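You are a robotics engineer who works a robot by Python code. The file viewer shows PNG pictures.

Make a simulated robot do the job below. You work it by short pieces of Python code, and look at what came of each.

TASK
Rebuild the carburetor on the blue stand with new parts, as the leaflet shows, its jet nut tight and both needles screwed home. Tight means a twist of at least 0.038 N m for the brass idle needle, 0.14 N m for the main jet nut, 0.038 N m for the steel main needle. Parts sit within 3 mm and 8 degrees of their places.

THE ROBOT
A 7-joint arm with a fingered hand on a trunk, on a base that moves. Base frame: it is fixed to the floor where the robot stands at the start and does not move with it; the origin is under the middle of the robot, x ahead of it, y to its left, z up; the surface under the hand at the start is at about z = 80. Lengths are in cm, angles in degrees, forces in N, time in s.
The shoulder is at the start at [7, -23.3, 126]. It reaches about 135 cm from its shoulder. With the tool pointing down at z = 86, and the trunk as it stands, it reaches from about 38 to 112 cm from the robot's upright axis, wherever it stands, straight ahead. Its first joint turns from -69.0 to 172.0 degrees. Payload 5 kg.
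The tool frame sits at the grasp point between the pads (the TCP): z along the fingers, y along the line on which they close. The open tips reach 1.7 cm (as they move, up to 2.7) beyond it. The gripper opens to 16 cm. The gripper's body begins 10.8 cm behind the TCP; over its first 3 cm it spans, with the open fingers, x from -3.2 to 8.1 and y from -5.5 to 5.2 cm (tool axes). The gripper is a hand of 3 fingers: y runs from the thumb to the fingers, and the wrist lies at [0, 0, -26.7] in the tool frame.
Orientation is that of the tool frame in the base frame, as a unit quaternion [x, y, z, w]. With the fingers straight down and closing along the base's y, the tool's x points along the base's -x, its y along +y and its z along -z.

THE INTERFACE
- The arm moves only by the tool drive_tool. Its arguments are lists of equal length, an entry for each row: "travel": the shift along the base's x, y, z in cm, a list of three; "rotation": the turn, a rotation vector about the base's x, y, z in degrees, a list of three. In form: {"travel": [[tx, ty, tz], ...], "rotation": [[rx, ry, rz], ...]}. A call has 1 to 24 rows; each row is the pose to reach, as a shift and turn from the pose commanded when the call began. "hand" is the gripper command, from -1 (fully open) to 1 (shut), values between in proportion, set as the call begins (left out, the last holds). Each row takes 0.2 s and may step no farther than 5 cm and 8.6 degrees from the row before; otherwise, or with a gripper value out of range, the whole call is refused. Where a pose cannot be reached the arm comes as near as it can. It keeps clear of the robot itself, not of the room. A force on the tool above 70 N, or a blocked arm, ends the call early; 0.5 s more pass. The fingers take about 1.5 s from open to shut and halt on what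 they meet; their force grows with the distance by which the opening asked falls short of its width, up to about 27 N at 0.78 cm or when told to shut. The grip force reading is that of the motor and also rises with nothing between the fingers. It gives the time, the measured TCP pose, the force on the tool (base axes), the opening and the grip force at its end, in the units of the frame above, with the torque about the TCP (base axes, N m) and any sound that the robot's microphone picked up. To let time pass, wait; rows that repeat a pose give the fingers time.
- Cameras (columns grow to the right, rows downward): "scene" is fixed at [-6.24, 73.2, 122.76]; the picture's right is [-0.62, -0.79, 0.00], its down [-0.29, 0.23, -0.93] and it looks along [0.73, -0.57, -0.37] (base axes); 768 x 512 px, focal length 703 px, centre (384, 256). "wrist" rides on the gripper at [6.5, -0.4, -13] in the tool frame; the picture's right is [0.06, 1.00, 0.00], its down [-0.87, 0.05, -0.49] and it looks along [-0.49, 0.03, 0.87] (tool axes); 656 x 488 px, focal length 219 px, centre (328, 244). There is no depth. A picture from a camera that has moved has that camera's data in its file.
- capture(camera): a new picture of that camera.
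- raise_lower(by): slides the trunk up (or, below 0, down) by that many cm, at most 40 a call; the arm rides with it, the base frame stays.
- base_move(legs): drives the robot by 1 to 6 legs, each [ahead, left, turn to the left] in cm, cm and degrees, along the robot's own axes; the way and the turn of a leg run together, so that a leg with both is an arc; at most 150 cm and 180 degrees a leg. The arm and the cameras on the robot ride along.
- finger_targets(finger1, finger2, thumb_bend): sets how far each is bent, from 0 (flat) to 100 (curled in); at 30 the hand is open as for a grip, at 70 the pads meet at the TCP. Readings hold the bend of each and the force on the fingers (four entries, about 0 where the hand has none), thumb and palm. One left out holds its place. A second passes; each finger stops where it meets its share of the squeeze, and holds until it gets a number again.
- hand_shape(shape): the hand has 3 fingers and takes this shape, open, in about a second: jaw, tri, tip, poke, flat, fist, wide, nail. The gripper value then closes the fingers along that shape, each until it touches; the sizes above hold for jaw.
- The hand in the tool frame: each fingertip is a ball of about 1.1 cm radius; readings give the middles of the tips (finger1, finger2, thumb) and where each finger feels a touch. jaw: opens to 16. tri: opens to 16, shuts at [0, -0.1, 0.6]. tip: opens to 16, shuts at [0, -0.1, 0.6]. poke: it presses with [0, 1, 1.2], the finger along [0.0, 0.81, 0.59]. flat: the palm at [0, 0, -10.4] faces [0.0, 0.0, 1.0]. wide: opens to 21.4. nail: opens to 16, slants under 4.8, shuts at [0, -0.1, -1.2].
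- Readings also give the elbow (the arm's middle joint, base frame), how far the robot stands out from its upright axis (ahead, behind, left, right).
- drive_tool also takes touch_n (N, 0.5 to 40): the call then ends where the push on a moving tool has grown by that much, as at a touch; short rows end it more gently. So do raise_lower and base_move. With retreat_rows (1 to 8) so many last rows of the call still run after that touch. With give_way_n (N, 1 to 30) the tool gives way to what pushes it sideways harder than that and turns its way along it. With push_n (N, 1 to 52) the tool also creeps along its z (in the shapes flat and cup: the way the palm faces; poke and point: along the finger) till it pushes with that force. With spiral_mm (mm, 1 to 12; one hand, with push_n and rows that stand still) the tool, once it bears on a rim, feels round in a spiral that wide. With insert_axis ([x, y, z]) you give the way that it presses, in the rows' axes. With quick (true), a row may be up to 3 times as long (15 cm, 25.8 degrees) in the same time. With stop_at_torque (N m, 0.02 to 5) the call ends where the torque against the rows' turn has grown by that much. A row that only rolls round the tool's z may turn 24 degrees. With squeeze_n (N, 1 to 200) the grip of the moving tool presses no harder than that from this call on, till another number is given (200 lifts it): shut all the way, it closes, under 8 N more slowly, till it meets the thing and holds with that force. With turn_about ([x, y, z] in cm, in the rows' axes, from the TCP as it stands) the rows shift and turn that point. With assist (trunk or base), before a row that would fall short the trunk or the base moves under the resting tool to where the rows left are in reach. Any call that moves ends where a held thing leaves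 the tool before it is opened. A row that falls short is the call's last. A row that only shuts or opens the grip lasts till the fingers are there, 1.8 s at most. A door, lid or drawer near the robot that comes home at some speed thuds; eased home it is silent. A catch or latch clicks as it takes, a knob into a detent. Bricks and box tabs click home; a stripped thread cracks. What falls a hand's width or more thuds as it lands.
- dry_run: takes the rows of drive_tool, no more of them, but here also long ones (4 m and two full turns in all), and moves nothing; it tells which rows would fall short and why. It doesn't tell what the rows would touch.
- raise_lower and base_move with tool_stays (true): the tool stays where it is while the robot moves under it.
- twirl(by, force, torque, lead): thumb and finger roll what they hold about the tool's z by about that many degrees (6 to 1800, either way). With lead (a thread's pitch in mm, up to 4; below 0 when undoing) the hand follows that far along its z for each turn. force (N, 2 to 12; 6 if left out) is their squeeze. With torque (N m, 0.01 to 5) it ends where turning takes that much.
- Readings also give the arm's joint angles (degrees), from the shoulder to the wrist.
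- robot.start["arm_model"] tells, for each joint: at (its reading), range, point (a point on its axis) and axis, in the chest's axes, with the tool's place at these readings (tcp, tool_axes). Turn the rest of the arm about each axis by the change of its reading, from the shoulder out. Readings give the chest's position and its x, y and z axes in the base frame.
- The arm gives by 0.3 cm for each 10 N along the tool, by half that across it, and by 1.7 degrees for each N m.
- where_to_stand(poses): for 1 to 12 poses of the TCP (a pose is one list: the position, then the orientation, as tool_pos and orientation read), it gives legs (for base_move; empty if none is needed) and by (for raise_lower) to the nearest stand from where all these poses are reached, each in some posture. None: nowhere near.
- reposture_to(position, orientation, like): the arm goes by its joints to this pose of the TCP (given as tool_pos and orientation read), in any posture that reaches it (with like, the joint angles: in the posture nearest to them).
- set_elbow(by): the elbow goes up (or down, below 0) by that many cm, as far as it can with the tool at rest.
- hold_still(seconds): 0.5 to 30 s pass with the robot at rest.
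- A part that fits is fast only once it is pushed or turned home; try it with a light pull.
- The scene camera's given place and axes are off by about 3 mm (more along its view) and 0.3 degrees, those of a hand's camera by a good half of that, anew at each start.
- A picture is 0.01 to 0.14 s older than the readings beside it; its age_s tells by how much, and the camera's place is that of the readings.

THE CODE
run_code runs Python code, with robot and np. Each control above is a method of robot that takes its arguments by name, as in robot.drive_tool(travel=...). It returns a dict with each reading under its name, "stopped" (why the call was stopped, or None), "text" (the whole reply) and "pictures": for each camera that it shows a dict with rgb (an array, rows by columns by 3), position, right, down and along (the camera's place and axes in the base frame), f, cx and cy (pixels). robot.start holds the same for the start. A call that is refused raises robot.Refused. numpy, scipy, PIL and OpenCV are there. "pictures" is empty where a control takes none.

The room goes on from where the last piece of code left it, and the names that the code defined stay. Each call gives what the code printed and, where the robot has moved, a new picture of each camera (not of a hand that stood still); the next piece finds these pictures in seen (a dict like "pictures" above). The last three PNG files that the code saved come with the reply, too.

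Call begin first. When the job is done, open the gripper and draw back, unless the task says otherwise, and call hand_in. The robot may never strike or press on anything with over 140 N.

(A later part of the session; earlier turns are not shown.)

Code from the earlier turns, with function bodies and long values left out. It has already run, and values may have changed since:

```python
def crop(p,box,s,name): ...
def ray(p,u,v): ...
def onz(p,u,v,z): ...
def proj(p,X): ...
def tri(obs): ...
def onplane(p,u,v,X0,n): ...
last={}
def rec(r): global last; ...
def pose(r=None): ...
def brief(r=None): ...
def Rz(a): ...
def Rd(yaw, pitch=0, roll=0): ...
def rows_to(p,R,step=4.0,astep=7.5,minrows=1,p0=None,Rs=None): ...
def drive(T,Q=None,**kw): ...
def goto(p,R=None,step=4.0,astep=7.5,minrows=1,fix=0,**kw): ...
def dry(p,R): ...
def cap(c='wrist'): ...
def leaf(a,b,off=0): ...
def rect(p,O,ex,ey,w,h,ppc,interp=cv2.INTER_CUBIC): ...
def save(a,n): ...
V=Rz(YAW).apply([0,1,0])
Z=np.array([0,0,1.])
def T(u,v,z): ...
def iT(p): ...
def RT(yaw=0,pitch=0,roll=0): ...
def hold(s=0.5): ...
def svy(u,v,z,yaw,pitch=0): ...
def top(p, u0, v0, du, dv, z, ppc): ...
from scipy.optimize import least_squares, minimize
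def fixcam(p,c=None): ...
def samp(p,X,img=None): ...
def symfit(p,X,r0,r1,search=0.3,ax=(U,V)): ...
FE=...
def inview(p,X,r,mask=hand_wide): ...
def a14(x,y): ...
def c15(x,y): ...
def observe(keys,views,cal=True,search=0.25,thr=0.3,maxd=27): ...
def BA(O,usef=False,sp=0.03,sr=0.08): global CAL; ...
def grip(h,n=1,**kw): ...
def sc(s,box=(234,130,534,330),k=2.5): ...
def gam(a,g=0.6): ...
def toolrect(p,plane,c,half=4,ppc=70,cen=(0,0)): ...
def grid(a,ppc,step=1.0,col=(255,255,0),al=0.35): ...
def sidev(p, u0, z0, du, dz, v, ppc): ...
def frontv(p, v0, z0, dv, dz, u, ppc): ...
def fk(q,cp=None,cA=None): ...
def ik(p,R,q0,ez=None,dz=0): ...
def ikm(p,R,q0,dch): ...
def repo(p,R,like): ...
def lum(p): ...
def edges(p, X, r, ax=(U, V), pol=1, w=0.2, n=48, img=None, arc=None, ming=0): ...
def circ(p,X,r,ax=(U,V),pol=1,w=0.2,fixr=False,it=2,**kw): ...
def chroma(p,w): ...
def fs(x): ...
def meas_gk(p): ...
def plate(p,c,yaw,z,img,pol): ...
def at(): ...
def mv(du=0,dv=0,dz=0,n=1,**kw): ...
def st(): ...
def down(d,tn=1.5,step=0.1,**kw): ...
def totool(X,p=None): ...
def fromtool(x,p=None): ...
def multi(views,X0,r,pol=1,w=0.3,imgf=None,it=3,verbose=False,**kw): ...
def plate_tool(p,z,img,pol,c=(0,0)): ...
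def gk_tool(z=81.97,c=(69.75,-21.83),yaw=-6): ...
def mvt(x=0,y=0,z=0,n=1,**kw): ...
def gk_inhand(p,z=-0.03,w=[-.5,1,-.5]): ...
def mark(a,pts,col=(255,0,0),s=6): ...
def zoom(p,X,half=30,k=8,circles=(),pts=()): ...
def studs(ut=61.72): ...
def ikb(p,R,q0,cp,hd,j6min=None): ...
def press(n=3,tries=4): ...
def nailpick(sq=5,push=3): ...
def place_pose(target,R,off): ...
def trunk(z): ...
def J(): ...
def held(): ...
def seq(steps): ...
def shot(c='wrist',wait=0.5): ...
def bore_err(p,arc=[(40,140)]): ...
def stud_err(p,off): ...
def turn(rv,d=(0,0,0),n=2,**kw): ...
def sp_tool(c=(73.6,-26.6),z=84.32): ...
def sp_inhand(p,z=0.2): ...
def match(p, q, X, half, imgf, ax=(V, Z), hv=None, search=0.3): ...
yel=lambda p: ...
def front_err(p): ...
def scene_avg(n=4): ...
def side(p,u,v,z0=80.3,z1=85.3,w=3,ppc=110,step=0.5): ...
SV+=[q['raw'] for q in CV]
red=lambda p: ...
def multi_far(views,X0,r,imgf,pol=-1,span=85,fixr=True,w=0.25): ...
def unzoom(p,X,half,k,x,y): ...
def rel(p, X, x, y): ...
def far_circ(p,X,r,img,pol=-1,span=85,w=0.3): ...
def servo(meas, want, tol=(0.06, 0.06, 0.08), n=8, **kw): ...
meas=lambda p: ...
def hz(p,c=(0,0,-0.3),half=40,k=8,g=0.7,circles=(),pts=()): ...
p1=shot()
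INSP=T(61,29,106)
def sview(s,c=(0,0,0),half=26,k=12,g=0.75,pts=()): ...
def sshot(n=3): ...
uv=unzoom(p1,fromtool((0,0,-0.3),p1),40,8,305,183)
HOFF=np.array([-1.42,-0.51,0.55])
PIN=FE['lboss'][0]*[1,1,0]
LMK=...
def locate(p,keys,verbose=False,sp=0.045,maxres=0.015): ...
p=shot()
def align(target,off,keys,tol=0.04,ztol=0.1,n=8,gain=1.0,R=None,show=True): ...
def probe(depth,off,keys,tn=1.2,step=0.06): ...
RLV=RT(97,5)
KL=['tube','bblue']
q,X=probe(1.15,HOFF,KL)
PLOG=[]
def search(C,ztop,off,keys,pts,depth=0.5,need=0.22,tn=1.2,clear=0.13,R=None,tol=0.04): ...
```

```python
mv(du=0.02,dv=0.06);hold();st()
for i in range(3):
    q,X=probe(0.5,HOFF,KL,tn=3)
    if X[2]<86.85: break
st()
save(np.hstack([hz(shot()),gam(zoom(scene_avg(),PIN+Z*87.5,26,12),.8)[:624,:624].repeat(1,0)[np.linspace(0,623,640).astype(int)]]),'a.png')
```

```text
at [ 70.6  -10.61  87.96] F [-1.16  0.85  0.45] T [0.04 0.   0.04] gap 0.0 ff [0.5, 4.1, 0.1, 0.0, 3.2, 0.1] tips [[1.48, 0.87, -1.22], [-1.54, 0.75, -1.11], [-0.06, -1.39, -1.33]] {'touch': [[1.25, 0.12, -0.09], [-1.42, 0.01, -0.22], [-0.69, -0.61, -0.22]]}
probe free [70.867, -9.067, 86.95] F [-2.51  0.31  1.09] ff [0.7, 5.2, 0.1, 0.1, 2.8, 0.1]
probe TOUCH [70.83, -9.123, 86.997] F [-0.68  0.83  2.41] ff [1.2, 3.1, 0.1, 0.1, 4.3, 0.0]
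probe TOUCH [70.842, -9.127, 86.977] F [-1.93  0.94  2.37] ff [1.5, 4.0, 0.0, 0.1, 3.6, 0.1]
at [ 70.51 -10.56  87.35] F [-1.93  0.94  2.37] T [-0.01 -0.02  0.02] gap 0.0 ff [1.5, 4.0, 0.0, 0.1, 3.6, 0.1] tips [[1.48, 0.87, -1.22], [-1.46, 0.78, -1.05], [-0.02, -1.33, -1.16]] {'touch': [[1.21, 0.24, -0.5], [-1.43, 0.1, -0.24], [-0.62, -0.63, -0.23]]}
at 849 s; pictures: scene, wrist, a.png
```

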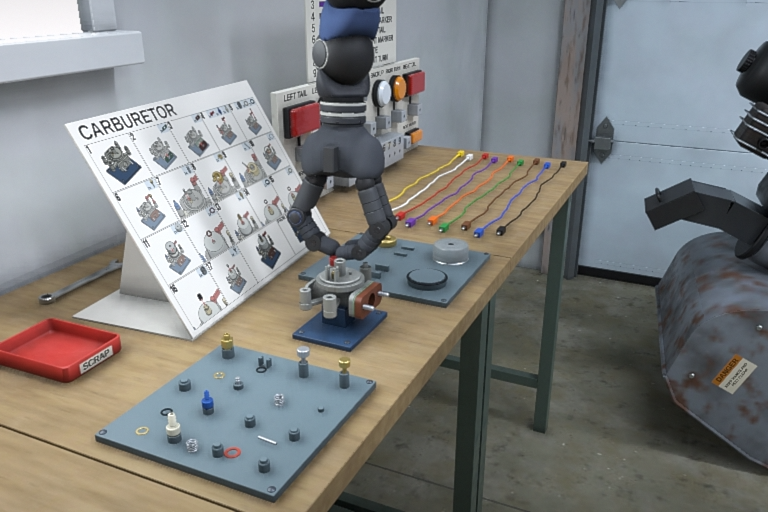

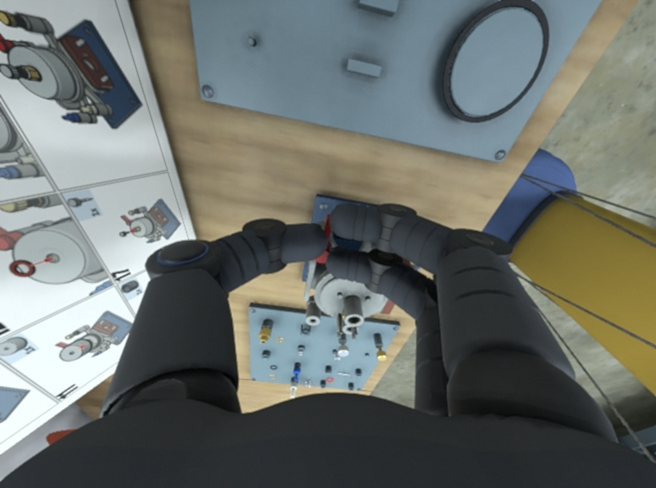

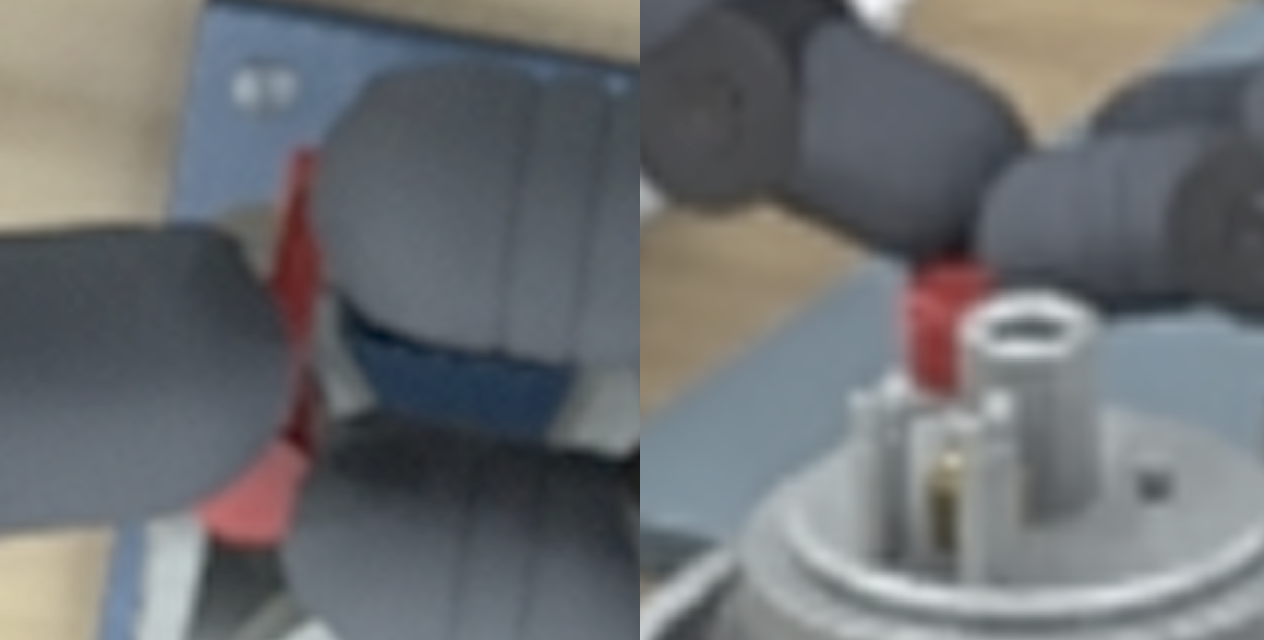

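```python
mv(du=-0.04,dv=0.03)
grip(0.7,n=2);mv(dz=1.5,n=3);grip(-0.3)
def lever_look():
    out=[]
    for (u,v,z,y) in ((70.8,-5.5,91.5,90),(74,-10,91,0)):
        goto(T(at()[0],at()[1],max(91.5,at()[2])));goto(T(u,v,z),RT(y));out.append(locate(shot(),['tube','bblue','ihole','iboss']))
    X=multi_far(out,PIN+Z*87.95,0.6,red)
    save(np.hstack([grid(top(q,70.8,-10,5,6,X[2]-0.3,110),110) for q in out]),'a.png');return out,X
lk,X=lever_look()
```

```text
[70.72 -9.09 88.58] 2 0.3
at 861 s; pictures: scene, wrist, a.png
```

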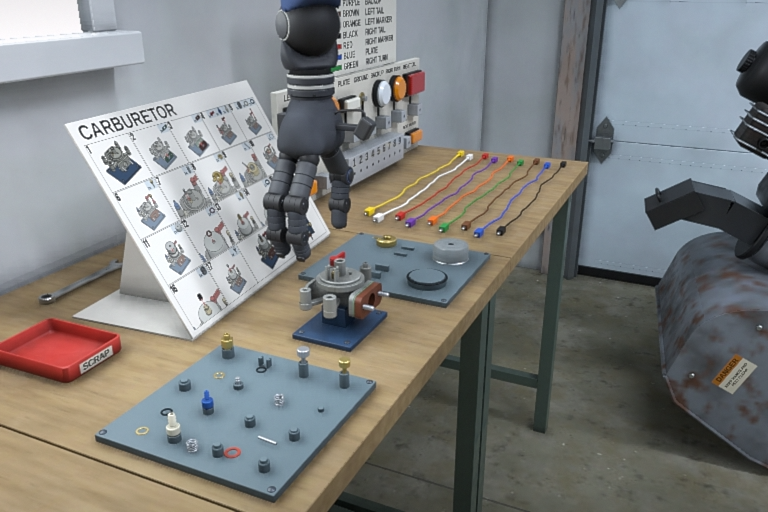

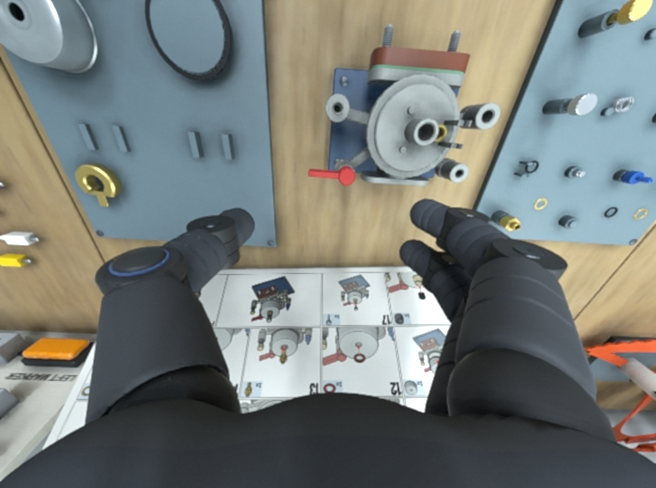

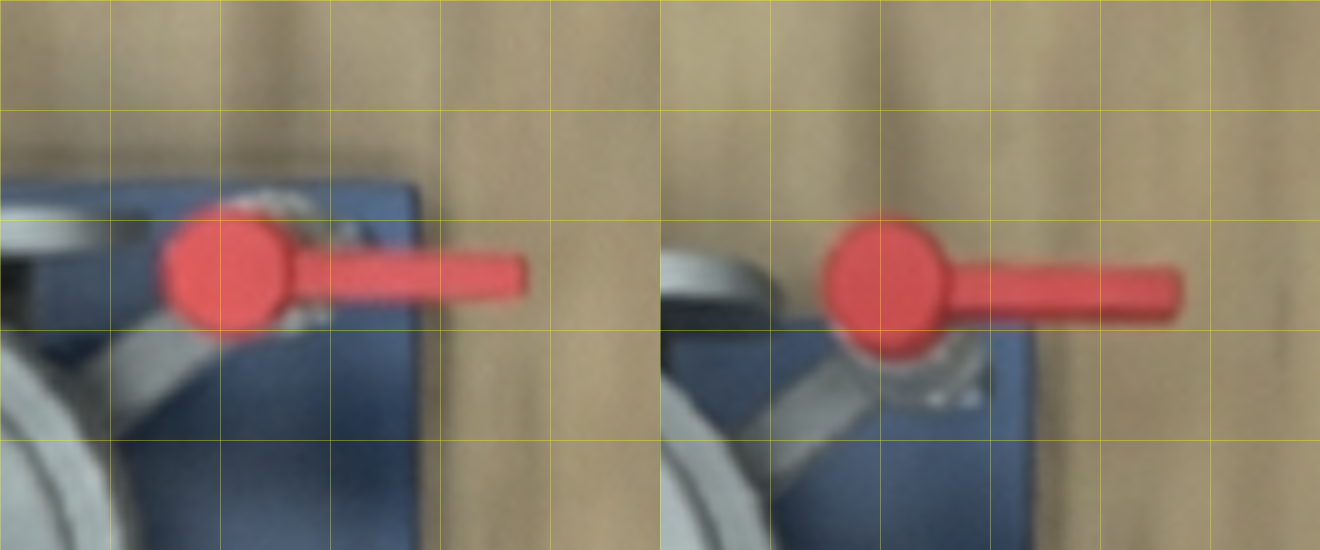

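```python
goto(T(70.8,-10,93),RT(90));goto(T(70.8,-11,92),RT(180));grip(0.7,squeeze_n=6);st()
def thumb_off(): 
    t=np.array(last['fingertips'][2]);return np.array([0,t[1]+0.25,-0.08])
def press_on(X,R,keys,fmax=14,start=0.8):
    off=thumb_off();goto(place_pose(X+Z*start,R,off),R,step=1,touch_n=3)
    align(X+Z*0.5,off,keys,tol=0.1,ztol=0.15,n=3,show=False)
    r=down(1.2,tn=1.5,step=0.07);z0=at()[2];print('first touch',r['stopped'] is not None,iT(fromtool(off)))
    for i in range(16):
        r=mv(dz=-0.08);r=hold();f=r['mean force'][2];print(round(at()[2]-z0,2),round(f,1),r['fingertips'][2][2],r.get('sound',''),end=' | ')
        if f>fmax: break
    print();mv(dz=z0-at()[2]+0.4,n=3)
    r=down(1.2,tn=1.5,step=0.07);print('second touch',iT(fromtool(off)));mv(dz=1.5,n=3)
press_on(PIN+Z*88.1,RT(180),['tube','bblue'])
```

```text
at [ 70.91 -10.94  91.96] F [ 0.02  0.15 -0.06] T [ 0.    0.   -0.01] gap 2.45 ff [0.0, 0.0, 0.0, 0.0, 0.0, 0.0] tips [[1.47, 2.24, -1.15], [-1.52, 2.19, -1.14], [0.03, -2.46, -1.32]] 
first touch True [71.   -8.99 87.86]
0.03 1.4 -1.33  | 0.02 3.4 -1.33  | -0.02 5.0 -1.33  | -0.04 6.3 -1.33  | -0.09 7.3 -1.44  | -0.06 9.6 -1.47  | -0.06 11.2 -1.47  | -0.05 13.4 -1.24  | -0.07 15.7 -1.39  | 
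second touch [71.02 -9.07 87.93]
at 887 s; pictures: scene, wrist
```

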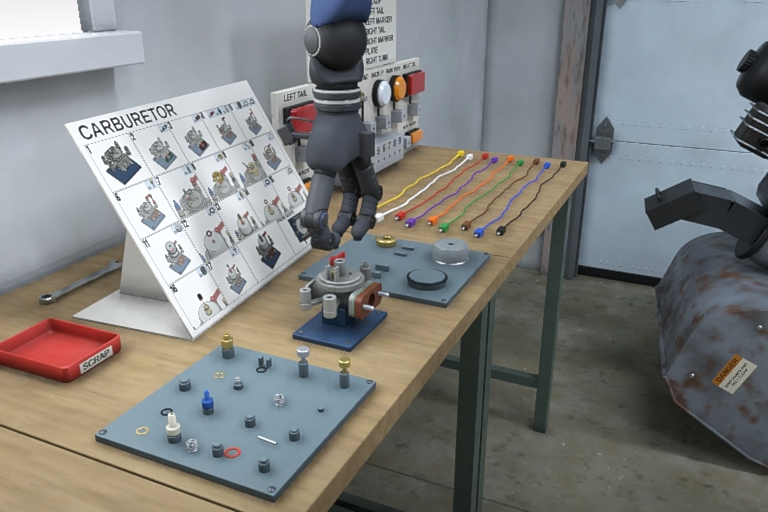

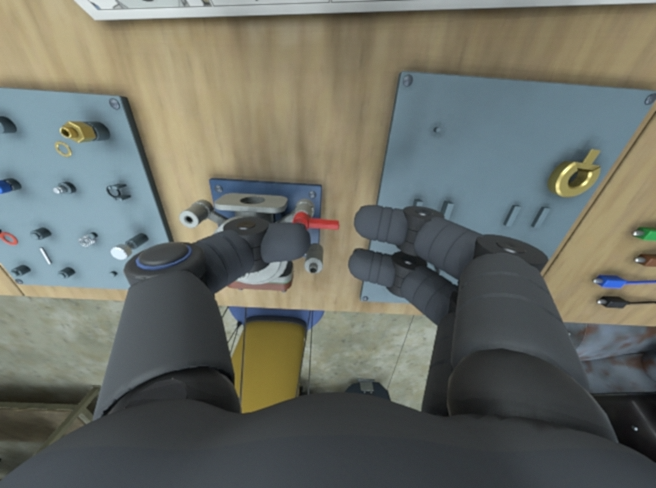

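```python
mv(dz=6);rec(robot.hand_shape(shape='wide'))
TV=[]
goto(T(68,10,96),RT(120))
for (u,v,z,y) in ((68,14,87,90),(68,22,87,90),(66,20,87,180),(72,13,87.5,0),(66,11,87.5,0),(72,22,87.5,0)):
    goto(T(at()[0],at()[1],92));goto(T(u,v,92),RT(y));goto(T(u,v,z),RT(y),touch_n=4);TV.append(shot())
goto(T(70,20,93),RT(45))
tv=TV+[fixcam(SV[i]) for i in range(10)]
def good(vs,X,r): return [p for p in vs if inview(p,X,r) and np.linalg.norm(X-p['position'])<27]
blu=lambda p:chroma(p,[-1,0,1])
XP={}
X0=T(70.2,24.5,83.8);XP['wtop'],_=multi(good(tv,X0,.5),X0,.17,pol=1,w=.15)
X0=T(65.05,8.95,84.3);XP['steel']=multi_far(good(tv,X0,.9),X0,.7,lum)
X0=T(59.85,8.95,84.2);XP['brass']=multi_far(good(tv,X0,.9),X0,.6,yel)
X0=T(70.2,14.1,82.1);XP['fn']=multi_far(good(tv,X0,.5),X0,.25,lum,w=.2)
X0=T(70.2,19.3,82.3);XP['bcol']=multi_far(good(TV,X0,.9),X0,.56,blu,span=100)
A=[zoom(p,T(70.2,19.3,82.3),22,9,[(XP['bcol'],.56)]) for p in TV if inview(p,T(70.2,19.3,82.3),1)]
B=[zoom(p,T(70.2,24.5,82.8),22,9,[(XP['wtop'],.17),(XP['wtop']*[1,1,0]+Z*82.45,.65)]) for p in TV if inview(p,T(70.2,24.5,82.8),1)]
save(np.vstack([np.hstack(A[:4]),np.hstack((B+B)[:4])]),'a.png')
```

```text
[70.22 24.45 83.96] r 0.131 n 15 res px 2.0
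[65.03  8.85 84.26] 15 3.7
[59.73  8.97 84.42] 10 2.3
[70.23 14.11 82.17] 16 2.0
[70.24 19.29 82.44] 6 1.9
at 929 s; pictures: scene, wrist, a.png
```

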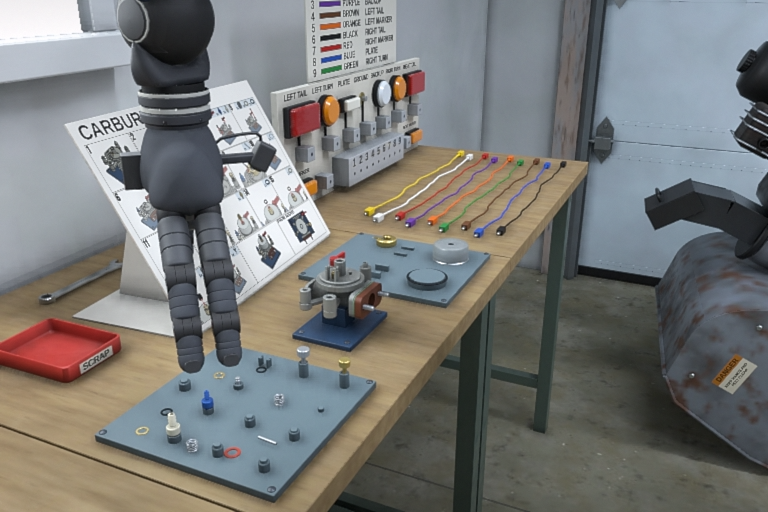

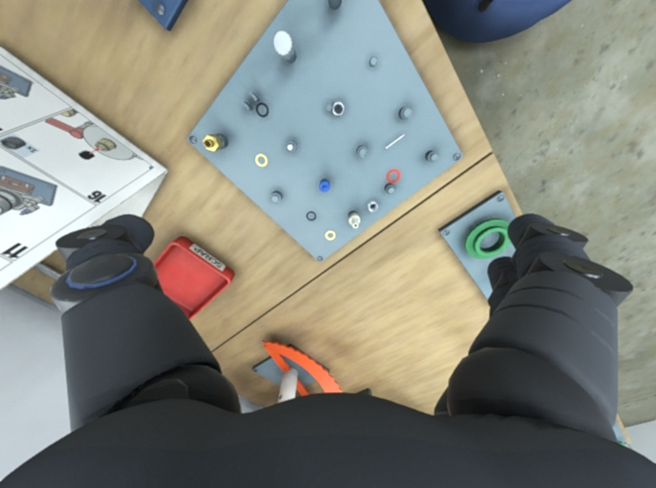

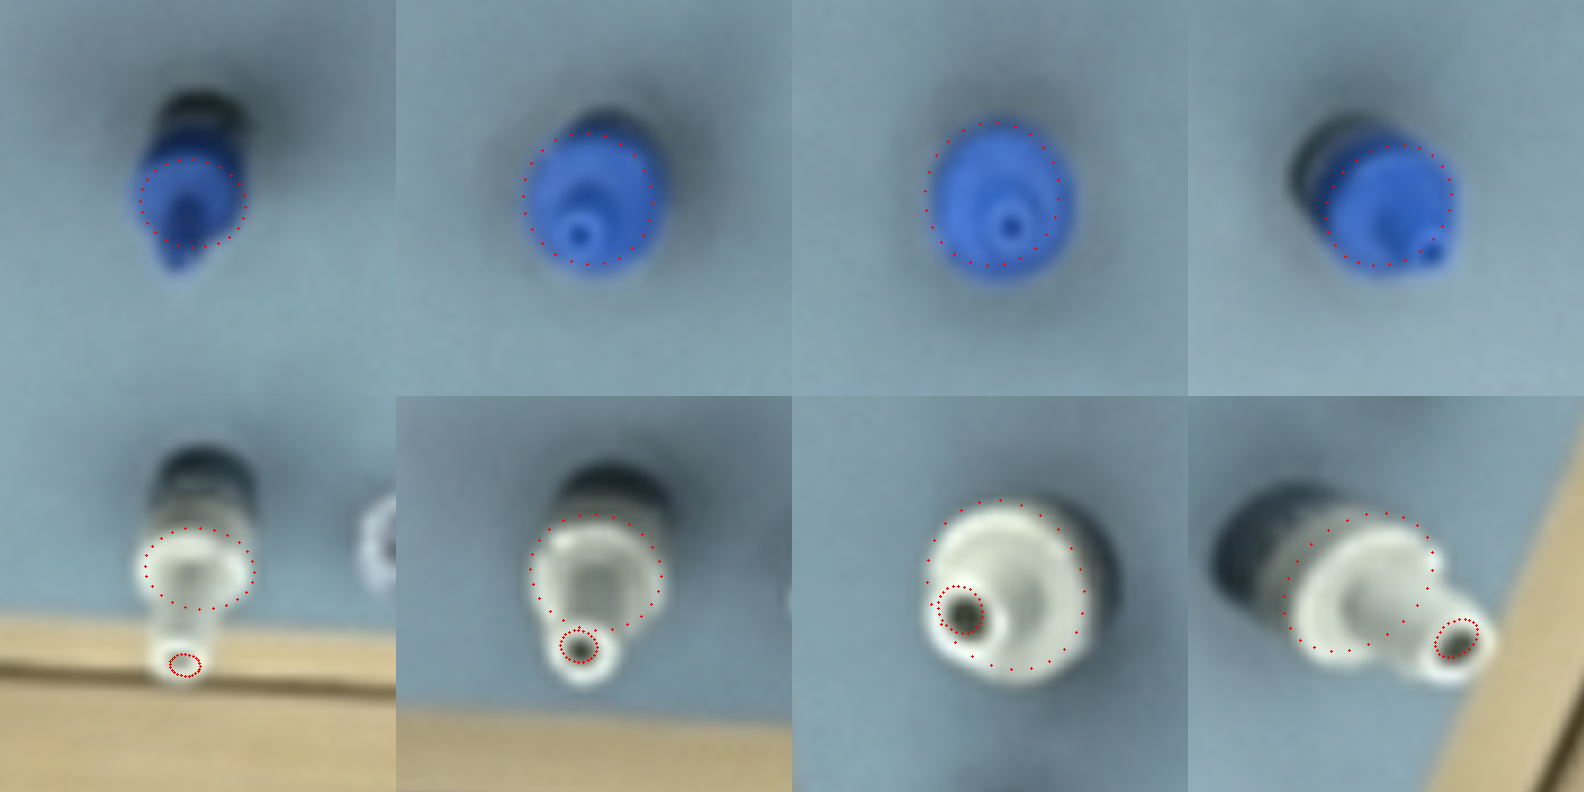

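```python
def avgpose(p):
    q=dict(p);d=(pose()[0]-p['tool'][0])/2;q['position']=p['position']+d;q['tool']=(p['tool'][0]+d,p['tool'][1]);return q
rec(robot.hand_shape(shape='nail'));grip(0.8)
XB=T(70.24,19.29,82.4);RB=RT(90);want=np.array([0.775,-0.08,-0.48])
goto(place_pose(XB+Z*4,RB,want),RB);goto(place_pose(XB+Z*2,RB,want),RB)
measB=lambda p: far_circ(p,XB,0.57,blu(p),span=110)[0]
p,d=servo(lambda p:measB(p)+Z*2,want,(0.1,0.1,0.2),3)
mv(dz=-2,n=8,touch_n=2)
p=shot();a=hz(p,(0.7,0,-0.5),circles=[(want,.57)]);print(totool(measB(p),p),totool(XB,avgpose(p)));save(a,'a.png');st()
```

```text
err [ 0.15  0.08 -0.18]
  err [-0.01  0.01  0.03]
[ 0.82 -0.11 -0.56] [ 0.92 -0.05 -0.54]
at [70.21 20.17 81.88] F [-0.12  0.13 -0.11] T [ 0.02  0.01 -0.04] gap 1.52 ff [0.0, 0.0, 0.0, 0.1, 0.0, 0.0] tips [[1.52, 1.76, -1.27], [-1.49, 1.8, -1.23], [-0.06, -2.03, -1.33]]
at 940 s; pictures: scene, wrist, a.png
```

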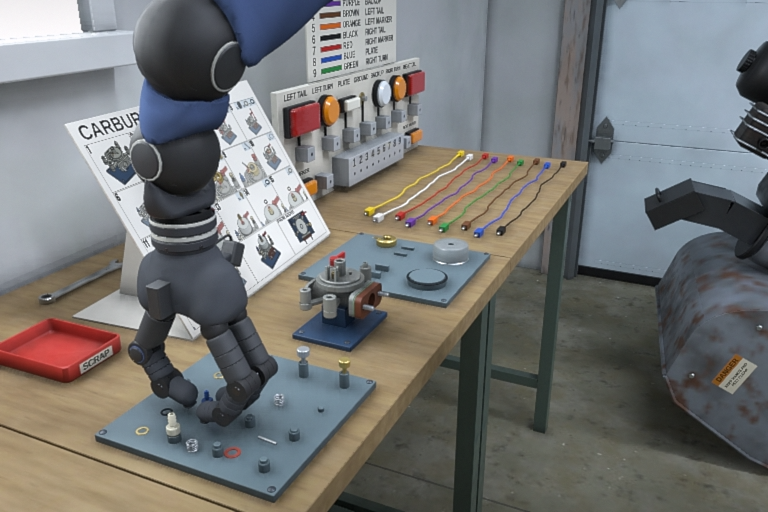

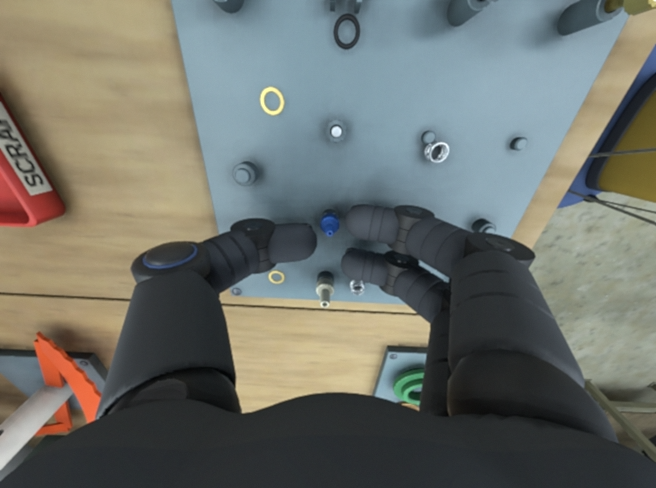

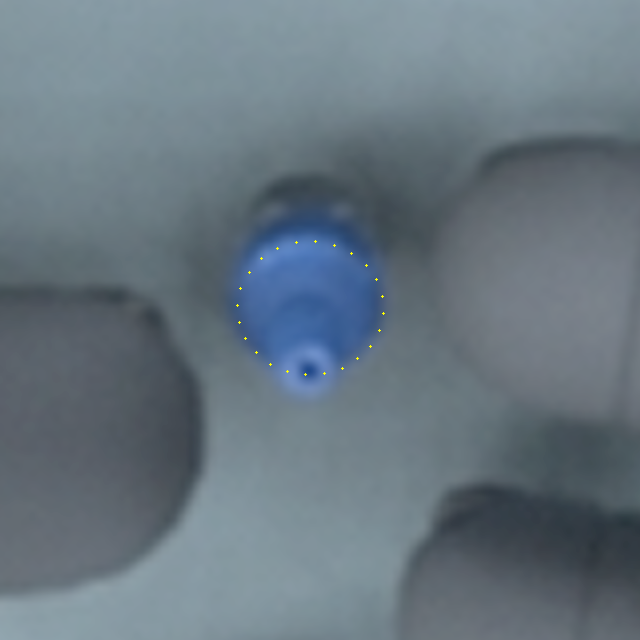

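```python
b0=p
grip(1.0,n=3,squeeze_n=4);hold(1.5);st();b1=shot()
mv(dz=0.3,n=3);hold(1);st();b2=shot()
save(np.hstack([hz(q,(0.7,0,-0.5),30,9) for q in (b0,b1,b2)]),'a.png')
```

```text
at [70.21 20.17 81.88] F [-0.07  0.1   0.26] T [ 0.01  0.   -0.01] gap 0.13 ff [3.4, 0.0, 0.1, 0.0, 3.3, 0.0] tips [[1.51, 1.25, -1.12], [-1.53, 0.9, -1.16], [-0.08, -1.46, -1.3]] {'touch': [[0.88, 0.52, -0.07], None, [0.7, -0.55, -0.19]]}
at [70.19 20.16 82.21] F [ 0.05  0.12 -0.06] T [0.   0.01 0.01] gap 0.13 ff [3.3, 0.0, 0.1, 0.0, 3.3, 0.1] tips [[1.51, 1.25, -1.12], [-1.42, 0.84, -1.28], [-0.08, -1.46, -1.3]] {'touch': [[0.88, 0.48, -0.08], None, [0.66, -0.68, -0.17]]}
at 946 s; pictures: scene, wrist, a.png
```

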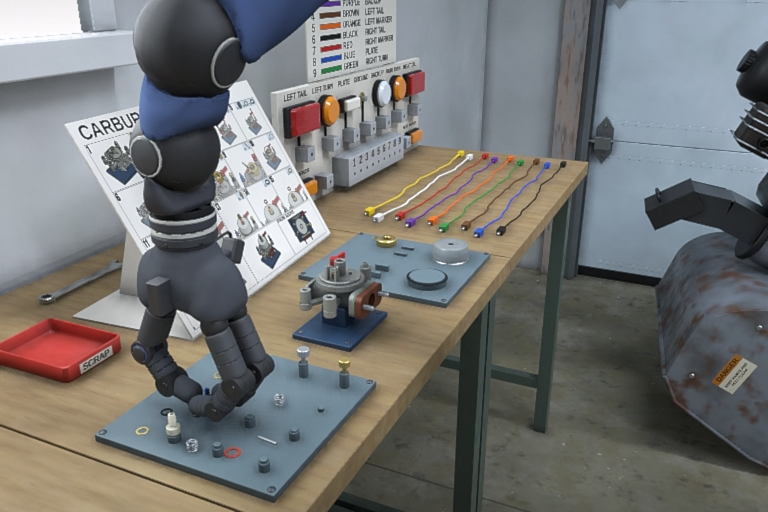

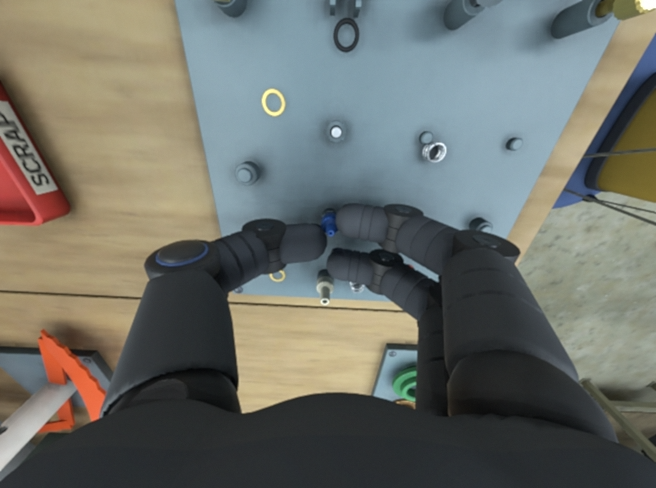

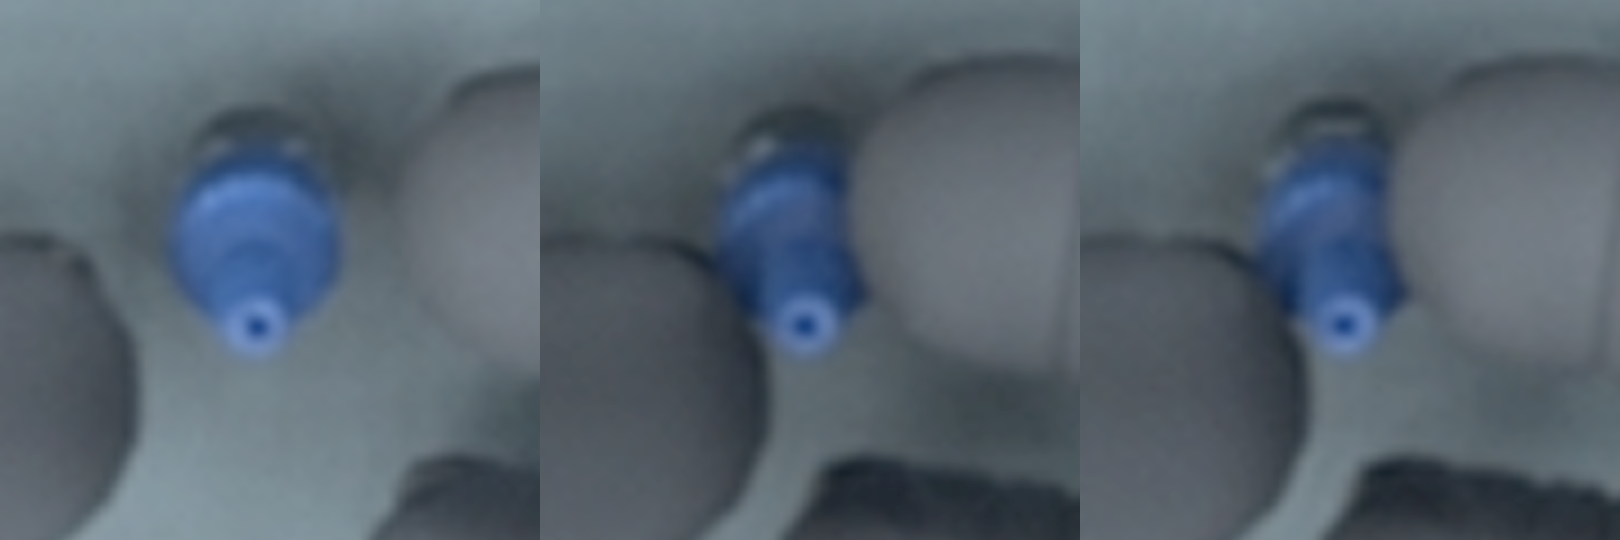

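```python
def tmatch(p,q,x,half,imgf=lum,hv=None,search=0.2):
    # how far a thing in the hand has moved (tool x,y) between picture q and picture p
    pp=dict(p)
    for k in ('position','right','down','along'): pp[k]=q[k]
    M=q['tool'][1].as_matrix()
    d,c=match(pp,q,fromtool(x,q),half,imgf,(M[:,0],M[:,1]),hv,search);return d.round(3).tolist(),round(c,2)
def circ_tool(p,x,r,pol,img=None,w=0.15,**kw):
    M=p['tool'][1].as_matrix();X,rr,res,n=circ(p,fromtool(x,p),r,(M[:,0],M[:,1]),pol=pol,w=w,img=img,it=3,**kw);return totool(X,p),round(rr,3),round(res,3)
print(circ_tool(b1,[0.82,-0.05,-1.62],.09,1,w=.08))
mv(dz=1.2,n=10);hold(1);b3=shot();print(circ_tool(b3,[0.82,-0.05,-1.62],.09,1,w=.08),tmatch(b3,b1,[0.82,-0.05,-1.62],.25));held()
RBB=RT(60);BOFF=np.array([0.83,-0.05,0.85]);HB=FE['bblue'][0]
ok=seq([lambda:mv(dz=7,n=8),lambda:goto(place_pose(HB+Z*3,RBB,BOFF),RBB,step=1.2,astep=3),lambda:goto(place_pose(HB+Z*0.7,RBB,BOFF),RBB,step=0.6,touch_n=2)])
b4=shot();print(circ_tool(b4,[0.82,-0.05,-1.62],.09,1,w=.08));q=locate(b4,LMK.keys(),True)
save(np.hstack([hz(b3,(0.7,0,-0.5),35,9),hz(b4,(0.7,0,-0.5),35,9)]),'a.png')
save(gam(zoom(scene_avg(),HB+Z*1.2,26,20),.8),'b.png')
```

```text
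(array([ 0.83, -0.04, -1.62]), np.float64(0.064), np.float64(0.0))
(array([ 0.89,  0.  , -1.62]), np.float64(0.143), np.float64(0.007)) ([-0.014, -0.124], np.float64(0.84))
held [3.6, 0.0, 0.1, 0.0, 3.5, 0.1] 0.14 None
held [3.6, 0.0, 0.0, 0.0, 3.5, 0.0] 0.14 None
held [3.3, 0.1, 0.0, 0.1, 3.3, 0.0] 0.08 None
held [3.6, 0.1, 0.0, 0.0, 3.7, 0.1] 0.09 None
(array([ 0.84, -0.13, -1.62]), np.float64(0.068), np.float64(0.002))
    tube [0.002, 0.039, 0.0] 0.452 0.011 48
    seat [-0.01, 0.025, 0.0] 0.307 0.0 48
    bwhite [-0.031, -0.004, 0.0] 0.378 0.012 48
    bblue [-0.001, 0.025, 0.0] 0.323 0.021 45
    ihole [-0.018, 0.071, 0.0] 0.286 0.001 40
    iboss [-0.011, 0.062, 0.0] 0.771 0.011 40
    lboss [0.001, -0.082, 0.0] 0.785 0.027 40
at 958 s; pictures: scene, wrist, a.png, b.png
```

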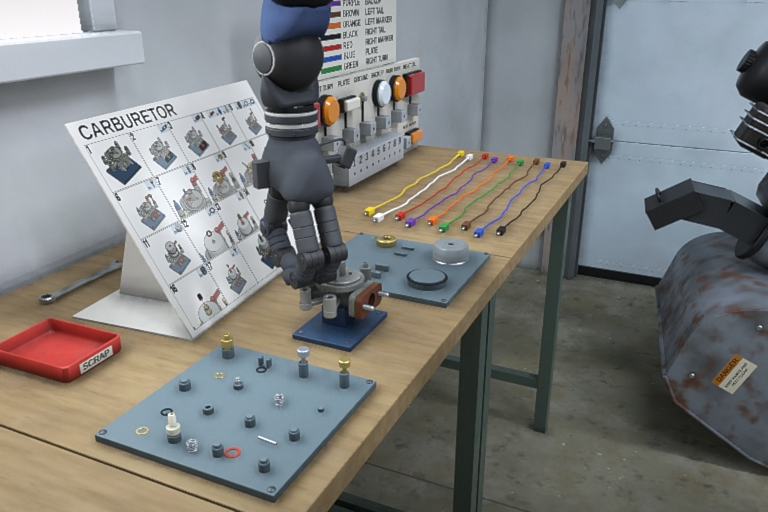

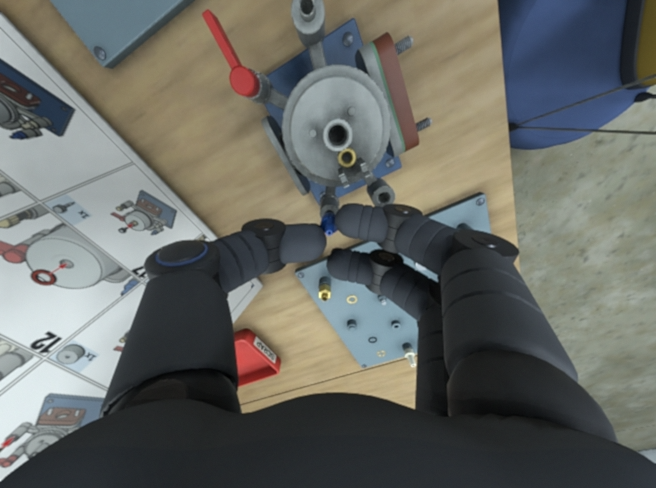

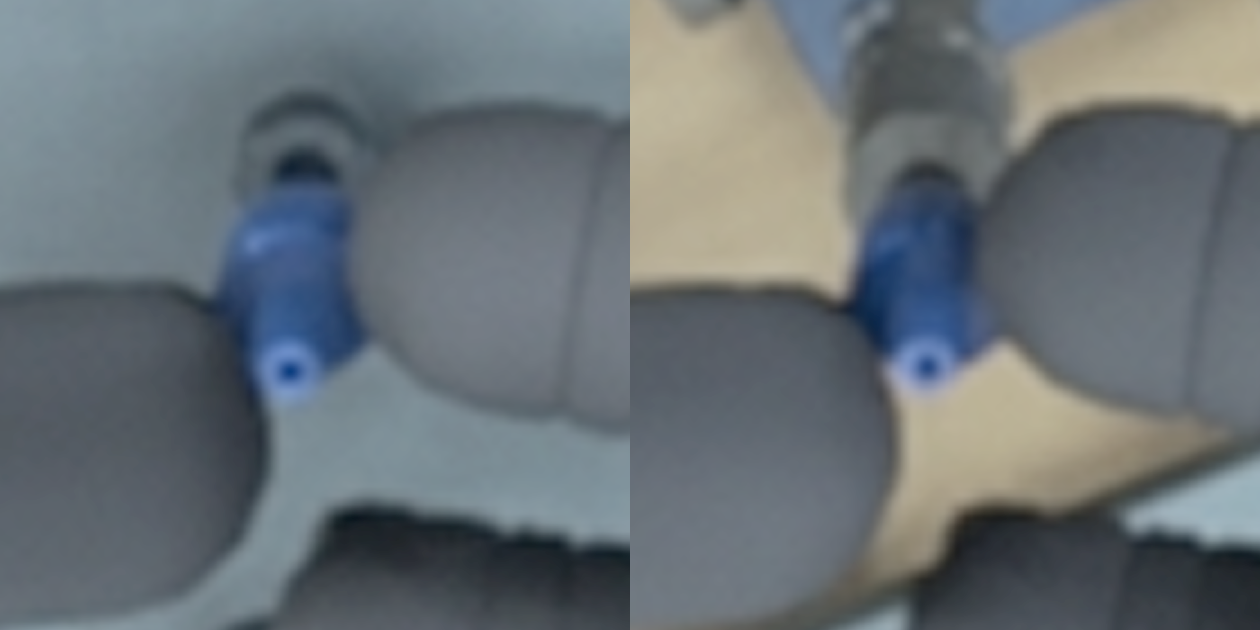

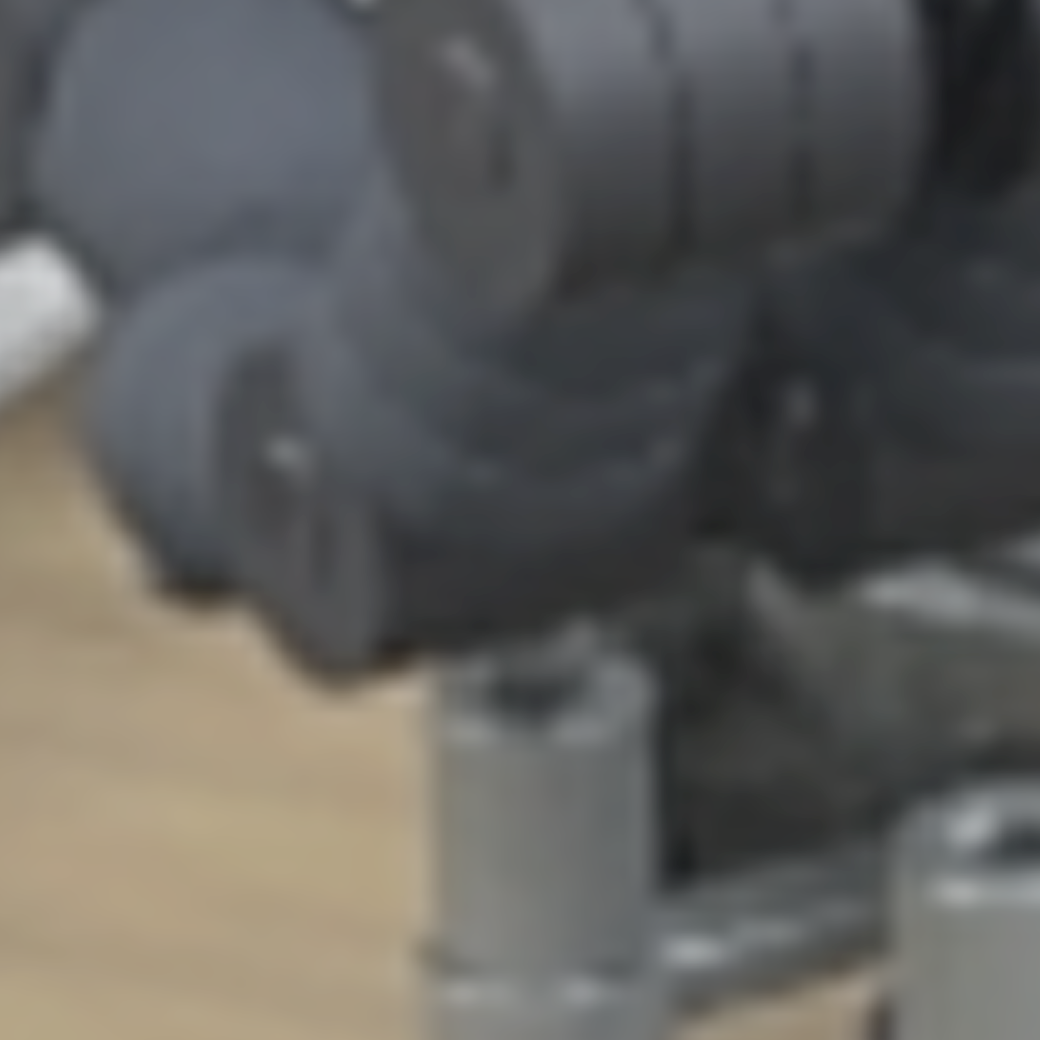

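```python
st()
p=shot()
save(p['rgb'],'a.png')
```

```text
at [70.56  0.3  88.22] F [ 0.08 -0.04 -0.43] T [-0.04 -0.02 -0.04] gap 0.09 ff [3.7, 0.0, 0.0, 0.0, 3.6, 0.0] tips [[1.45, 1.29, -1.14], [-1.42, 0.84, -1.28], [0.05, -1.34, -1.18]] {'touch': [[0.91, 0.52, -0.08], None, [0.69, -0.76, -0.07]]}
at 958 s; pictures: scene, wrist, a.png
```

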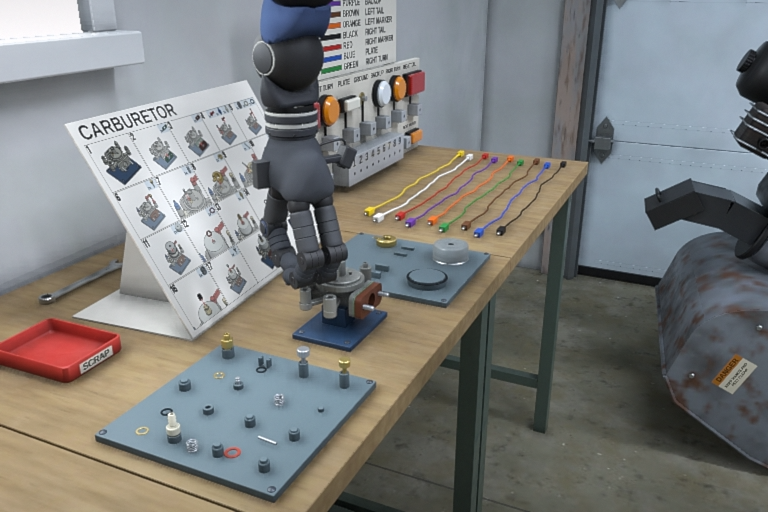

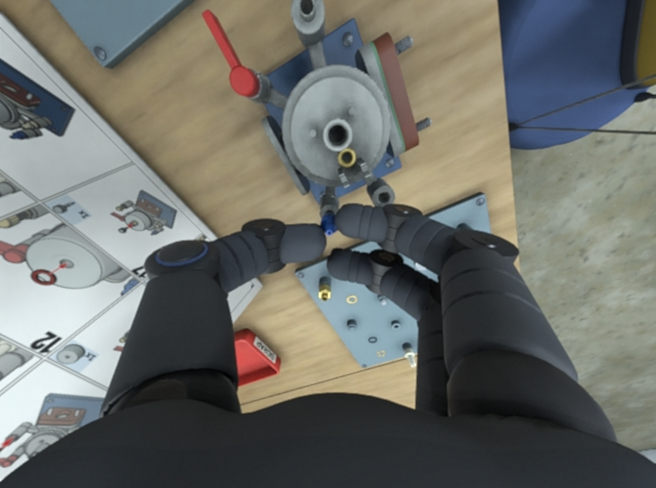

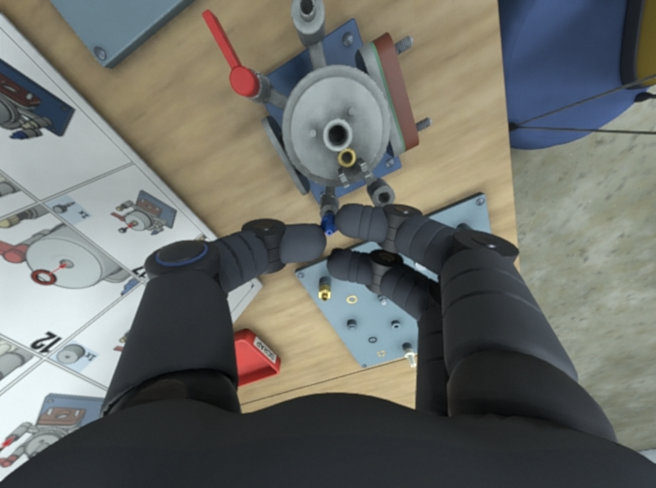

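```python
keys=['tube','seat','bwhite','ihole','iboss']
q=locate(p,keys,verbose=True)
print(iT(HB), iT(fromtool(BOFF,q)))
print(circ_tool(p,[0.82,-0.05,-1.62],.09,1,w=.08))
a=hz(q,(0.8,-0.05,-0.2),half=22,k=16)
b=hz(q,(0.8,-0.05,-0.2),half=22,k=16,circles=[(totool(HB,q),0.67),(totool(HB,q),0.27),(BOFF,0.25)])
save(np.hstack([a,b]),'a.png')
s=sshot()
save(gam(zoom(s,HB+Z*0.8,30,12),0.7),'b.png')
```

```text
tube [0.005, 0.032, 0.0] 0.449 0.01 48
    seat [-0.009, 0.025, 0.0] 0.308 0.0 48
    bwhite [-0.025, 0.001, 0.0] 0.376 0.011 48
    ihole [-0.012, 0.071, 0.0] 0.284 0.001 40
    iboss [-0.013, 0.051, 0.0] 0.779 0.01 39
[70.22 -0.44 86.75] [70.16 -0.44 87.36]
(array([ 0.84, -0.13, -1.62]), np.float64(0.066), np.float64(0.004))
at 959 s; pictures: scene, wrist, a.png, b.png
```

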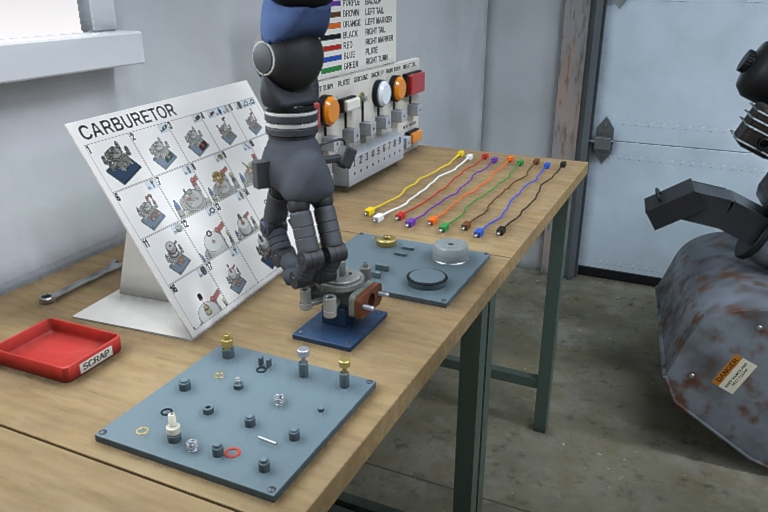

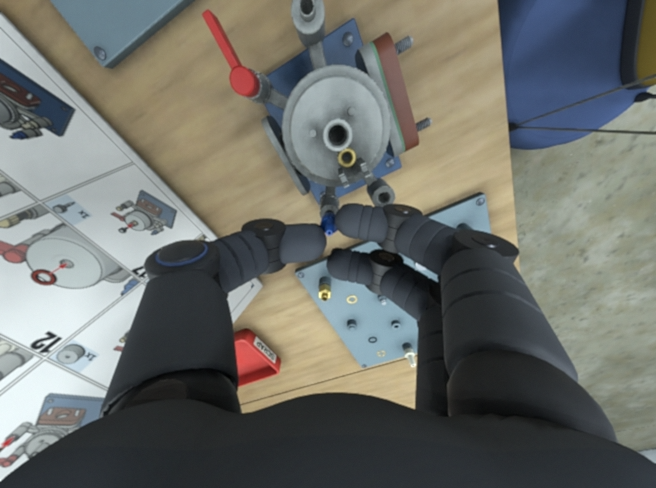

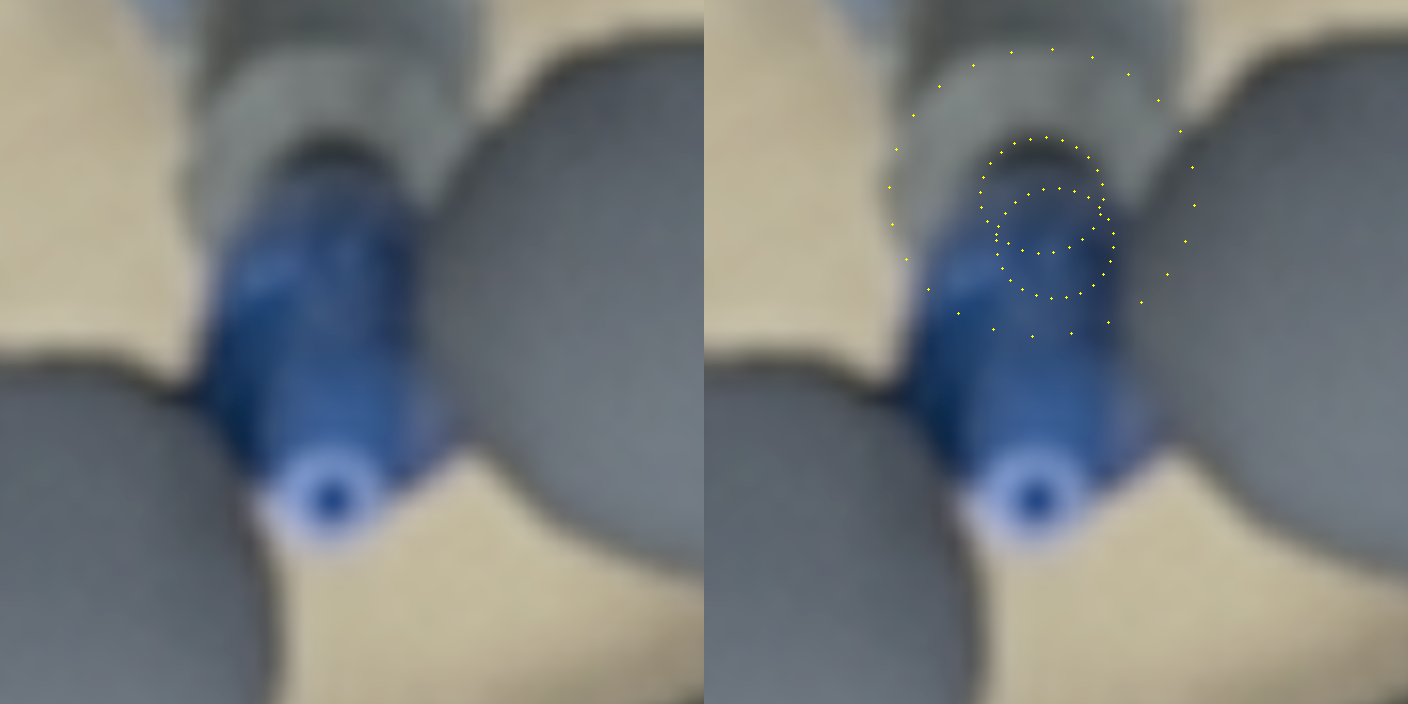

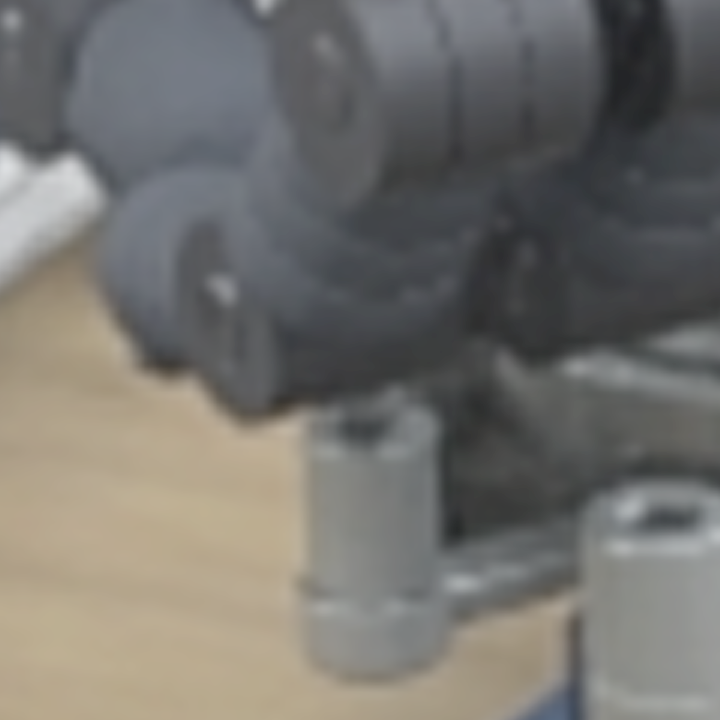

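```python
BOFF=[0.82,-0.07,0.85]
q,d=align(HB+Z*0.55,BOFF,keys,tol=0.04,ztol=0.1,n=5,R=RBB)
a=hz(q,(0.8,-0.05,-0.2),half=22,k=16,circles=[(totool(HB,q),0.27)])
q,X=probe(0.9,BOFF,keys)
st()
b=hz(q,(0.8,-0.05,-0.2),half=22,k=16,circles=[(totool(HB,q),0.27)])
save(np.hstack([a,b]),'a.png')
print(circ_tool(q,[0.82,-0.05,-1.62],.09,1,w=.08))
```

```text
err [0.034, 0.004, -0.054] 5
probe free [70.179, -0.503, 86.531] F [0.4  0.34 0.15] ff [3.6, 0.0, 0.1, 0.1, 3.6, 0.0]
at [70.59  0.16 87.35] F [0.4  0.34 0.15] T [-0.02  0.01  0.05] gap 0.1 ff [3.6, 0.0, 0.1, 0.1, 3.6, 0.0] tips [[1.45, 1.29, -1.14], [-1.42, 0.84, -1.28], [0.05, -1.34, -1.18]] {'touch': [[0.9, 0.42, -0.14], None, [0.72, -0.68, -0.15]]}
(array([ 0.87, -0.14, -1.62]), np.float64(0.105), np.float64(0.005))
at 963 s; pictures: scene, wrist, a.png
```

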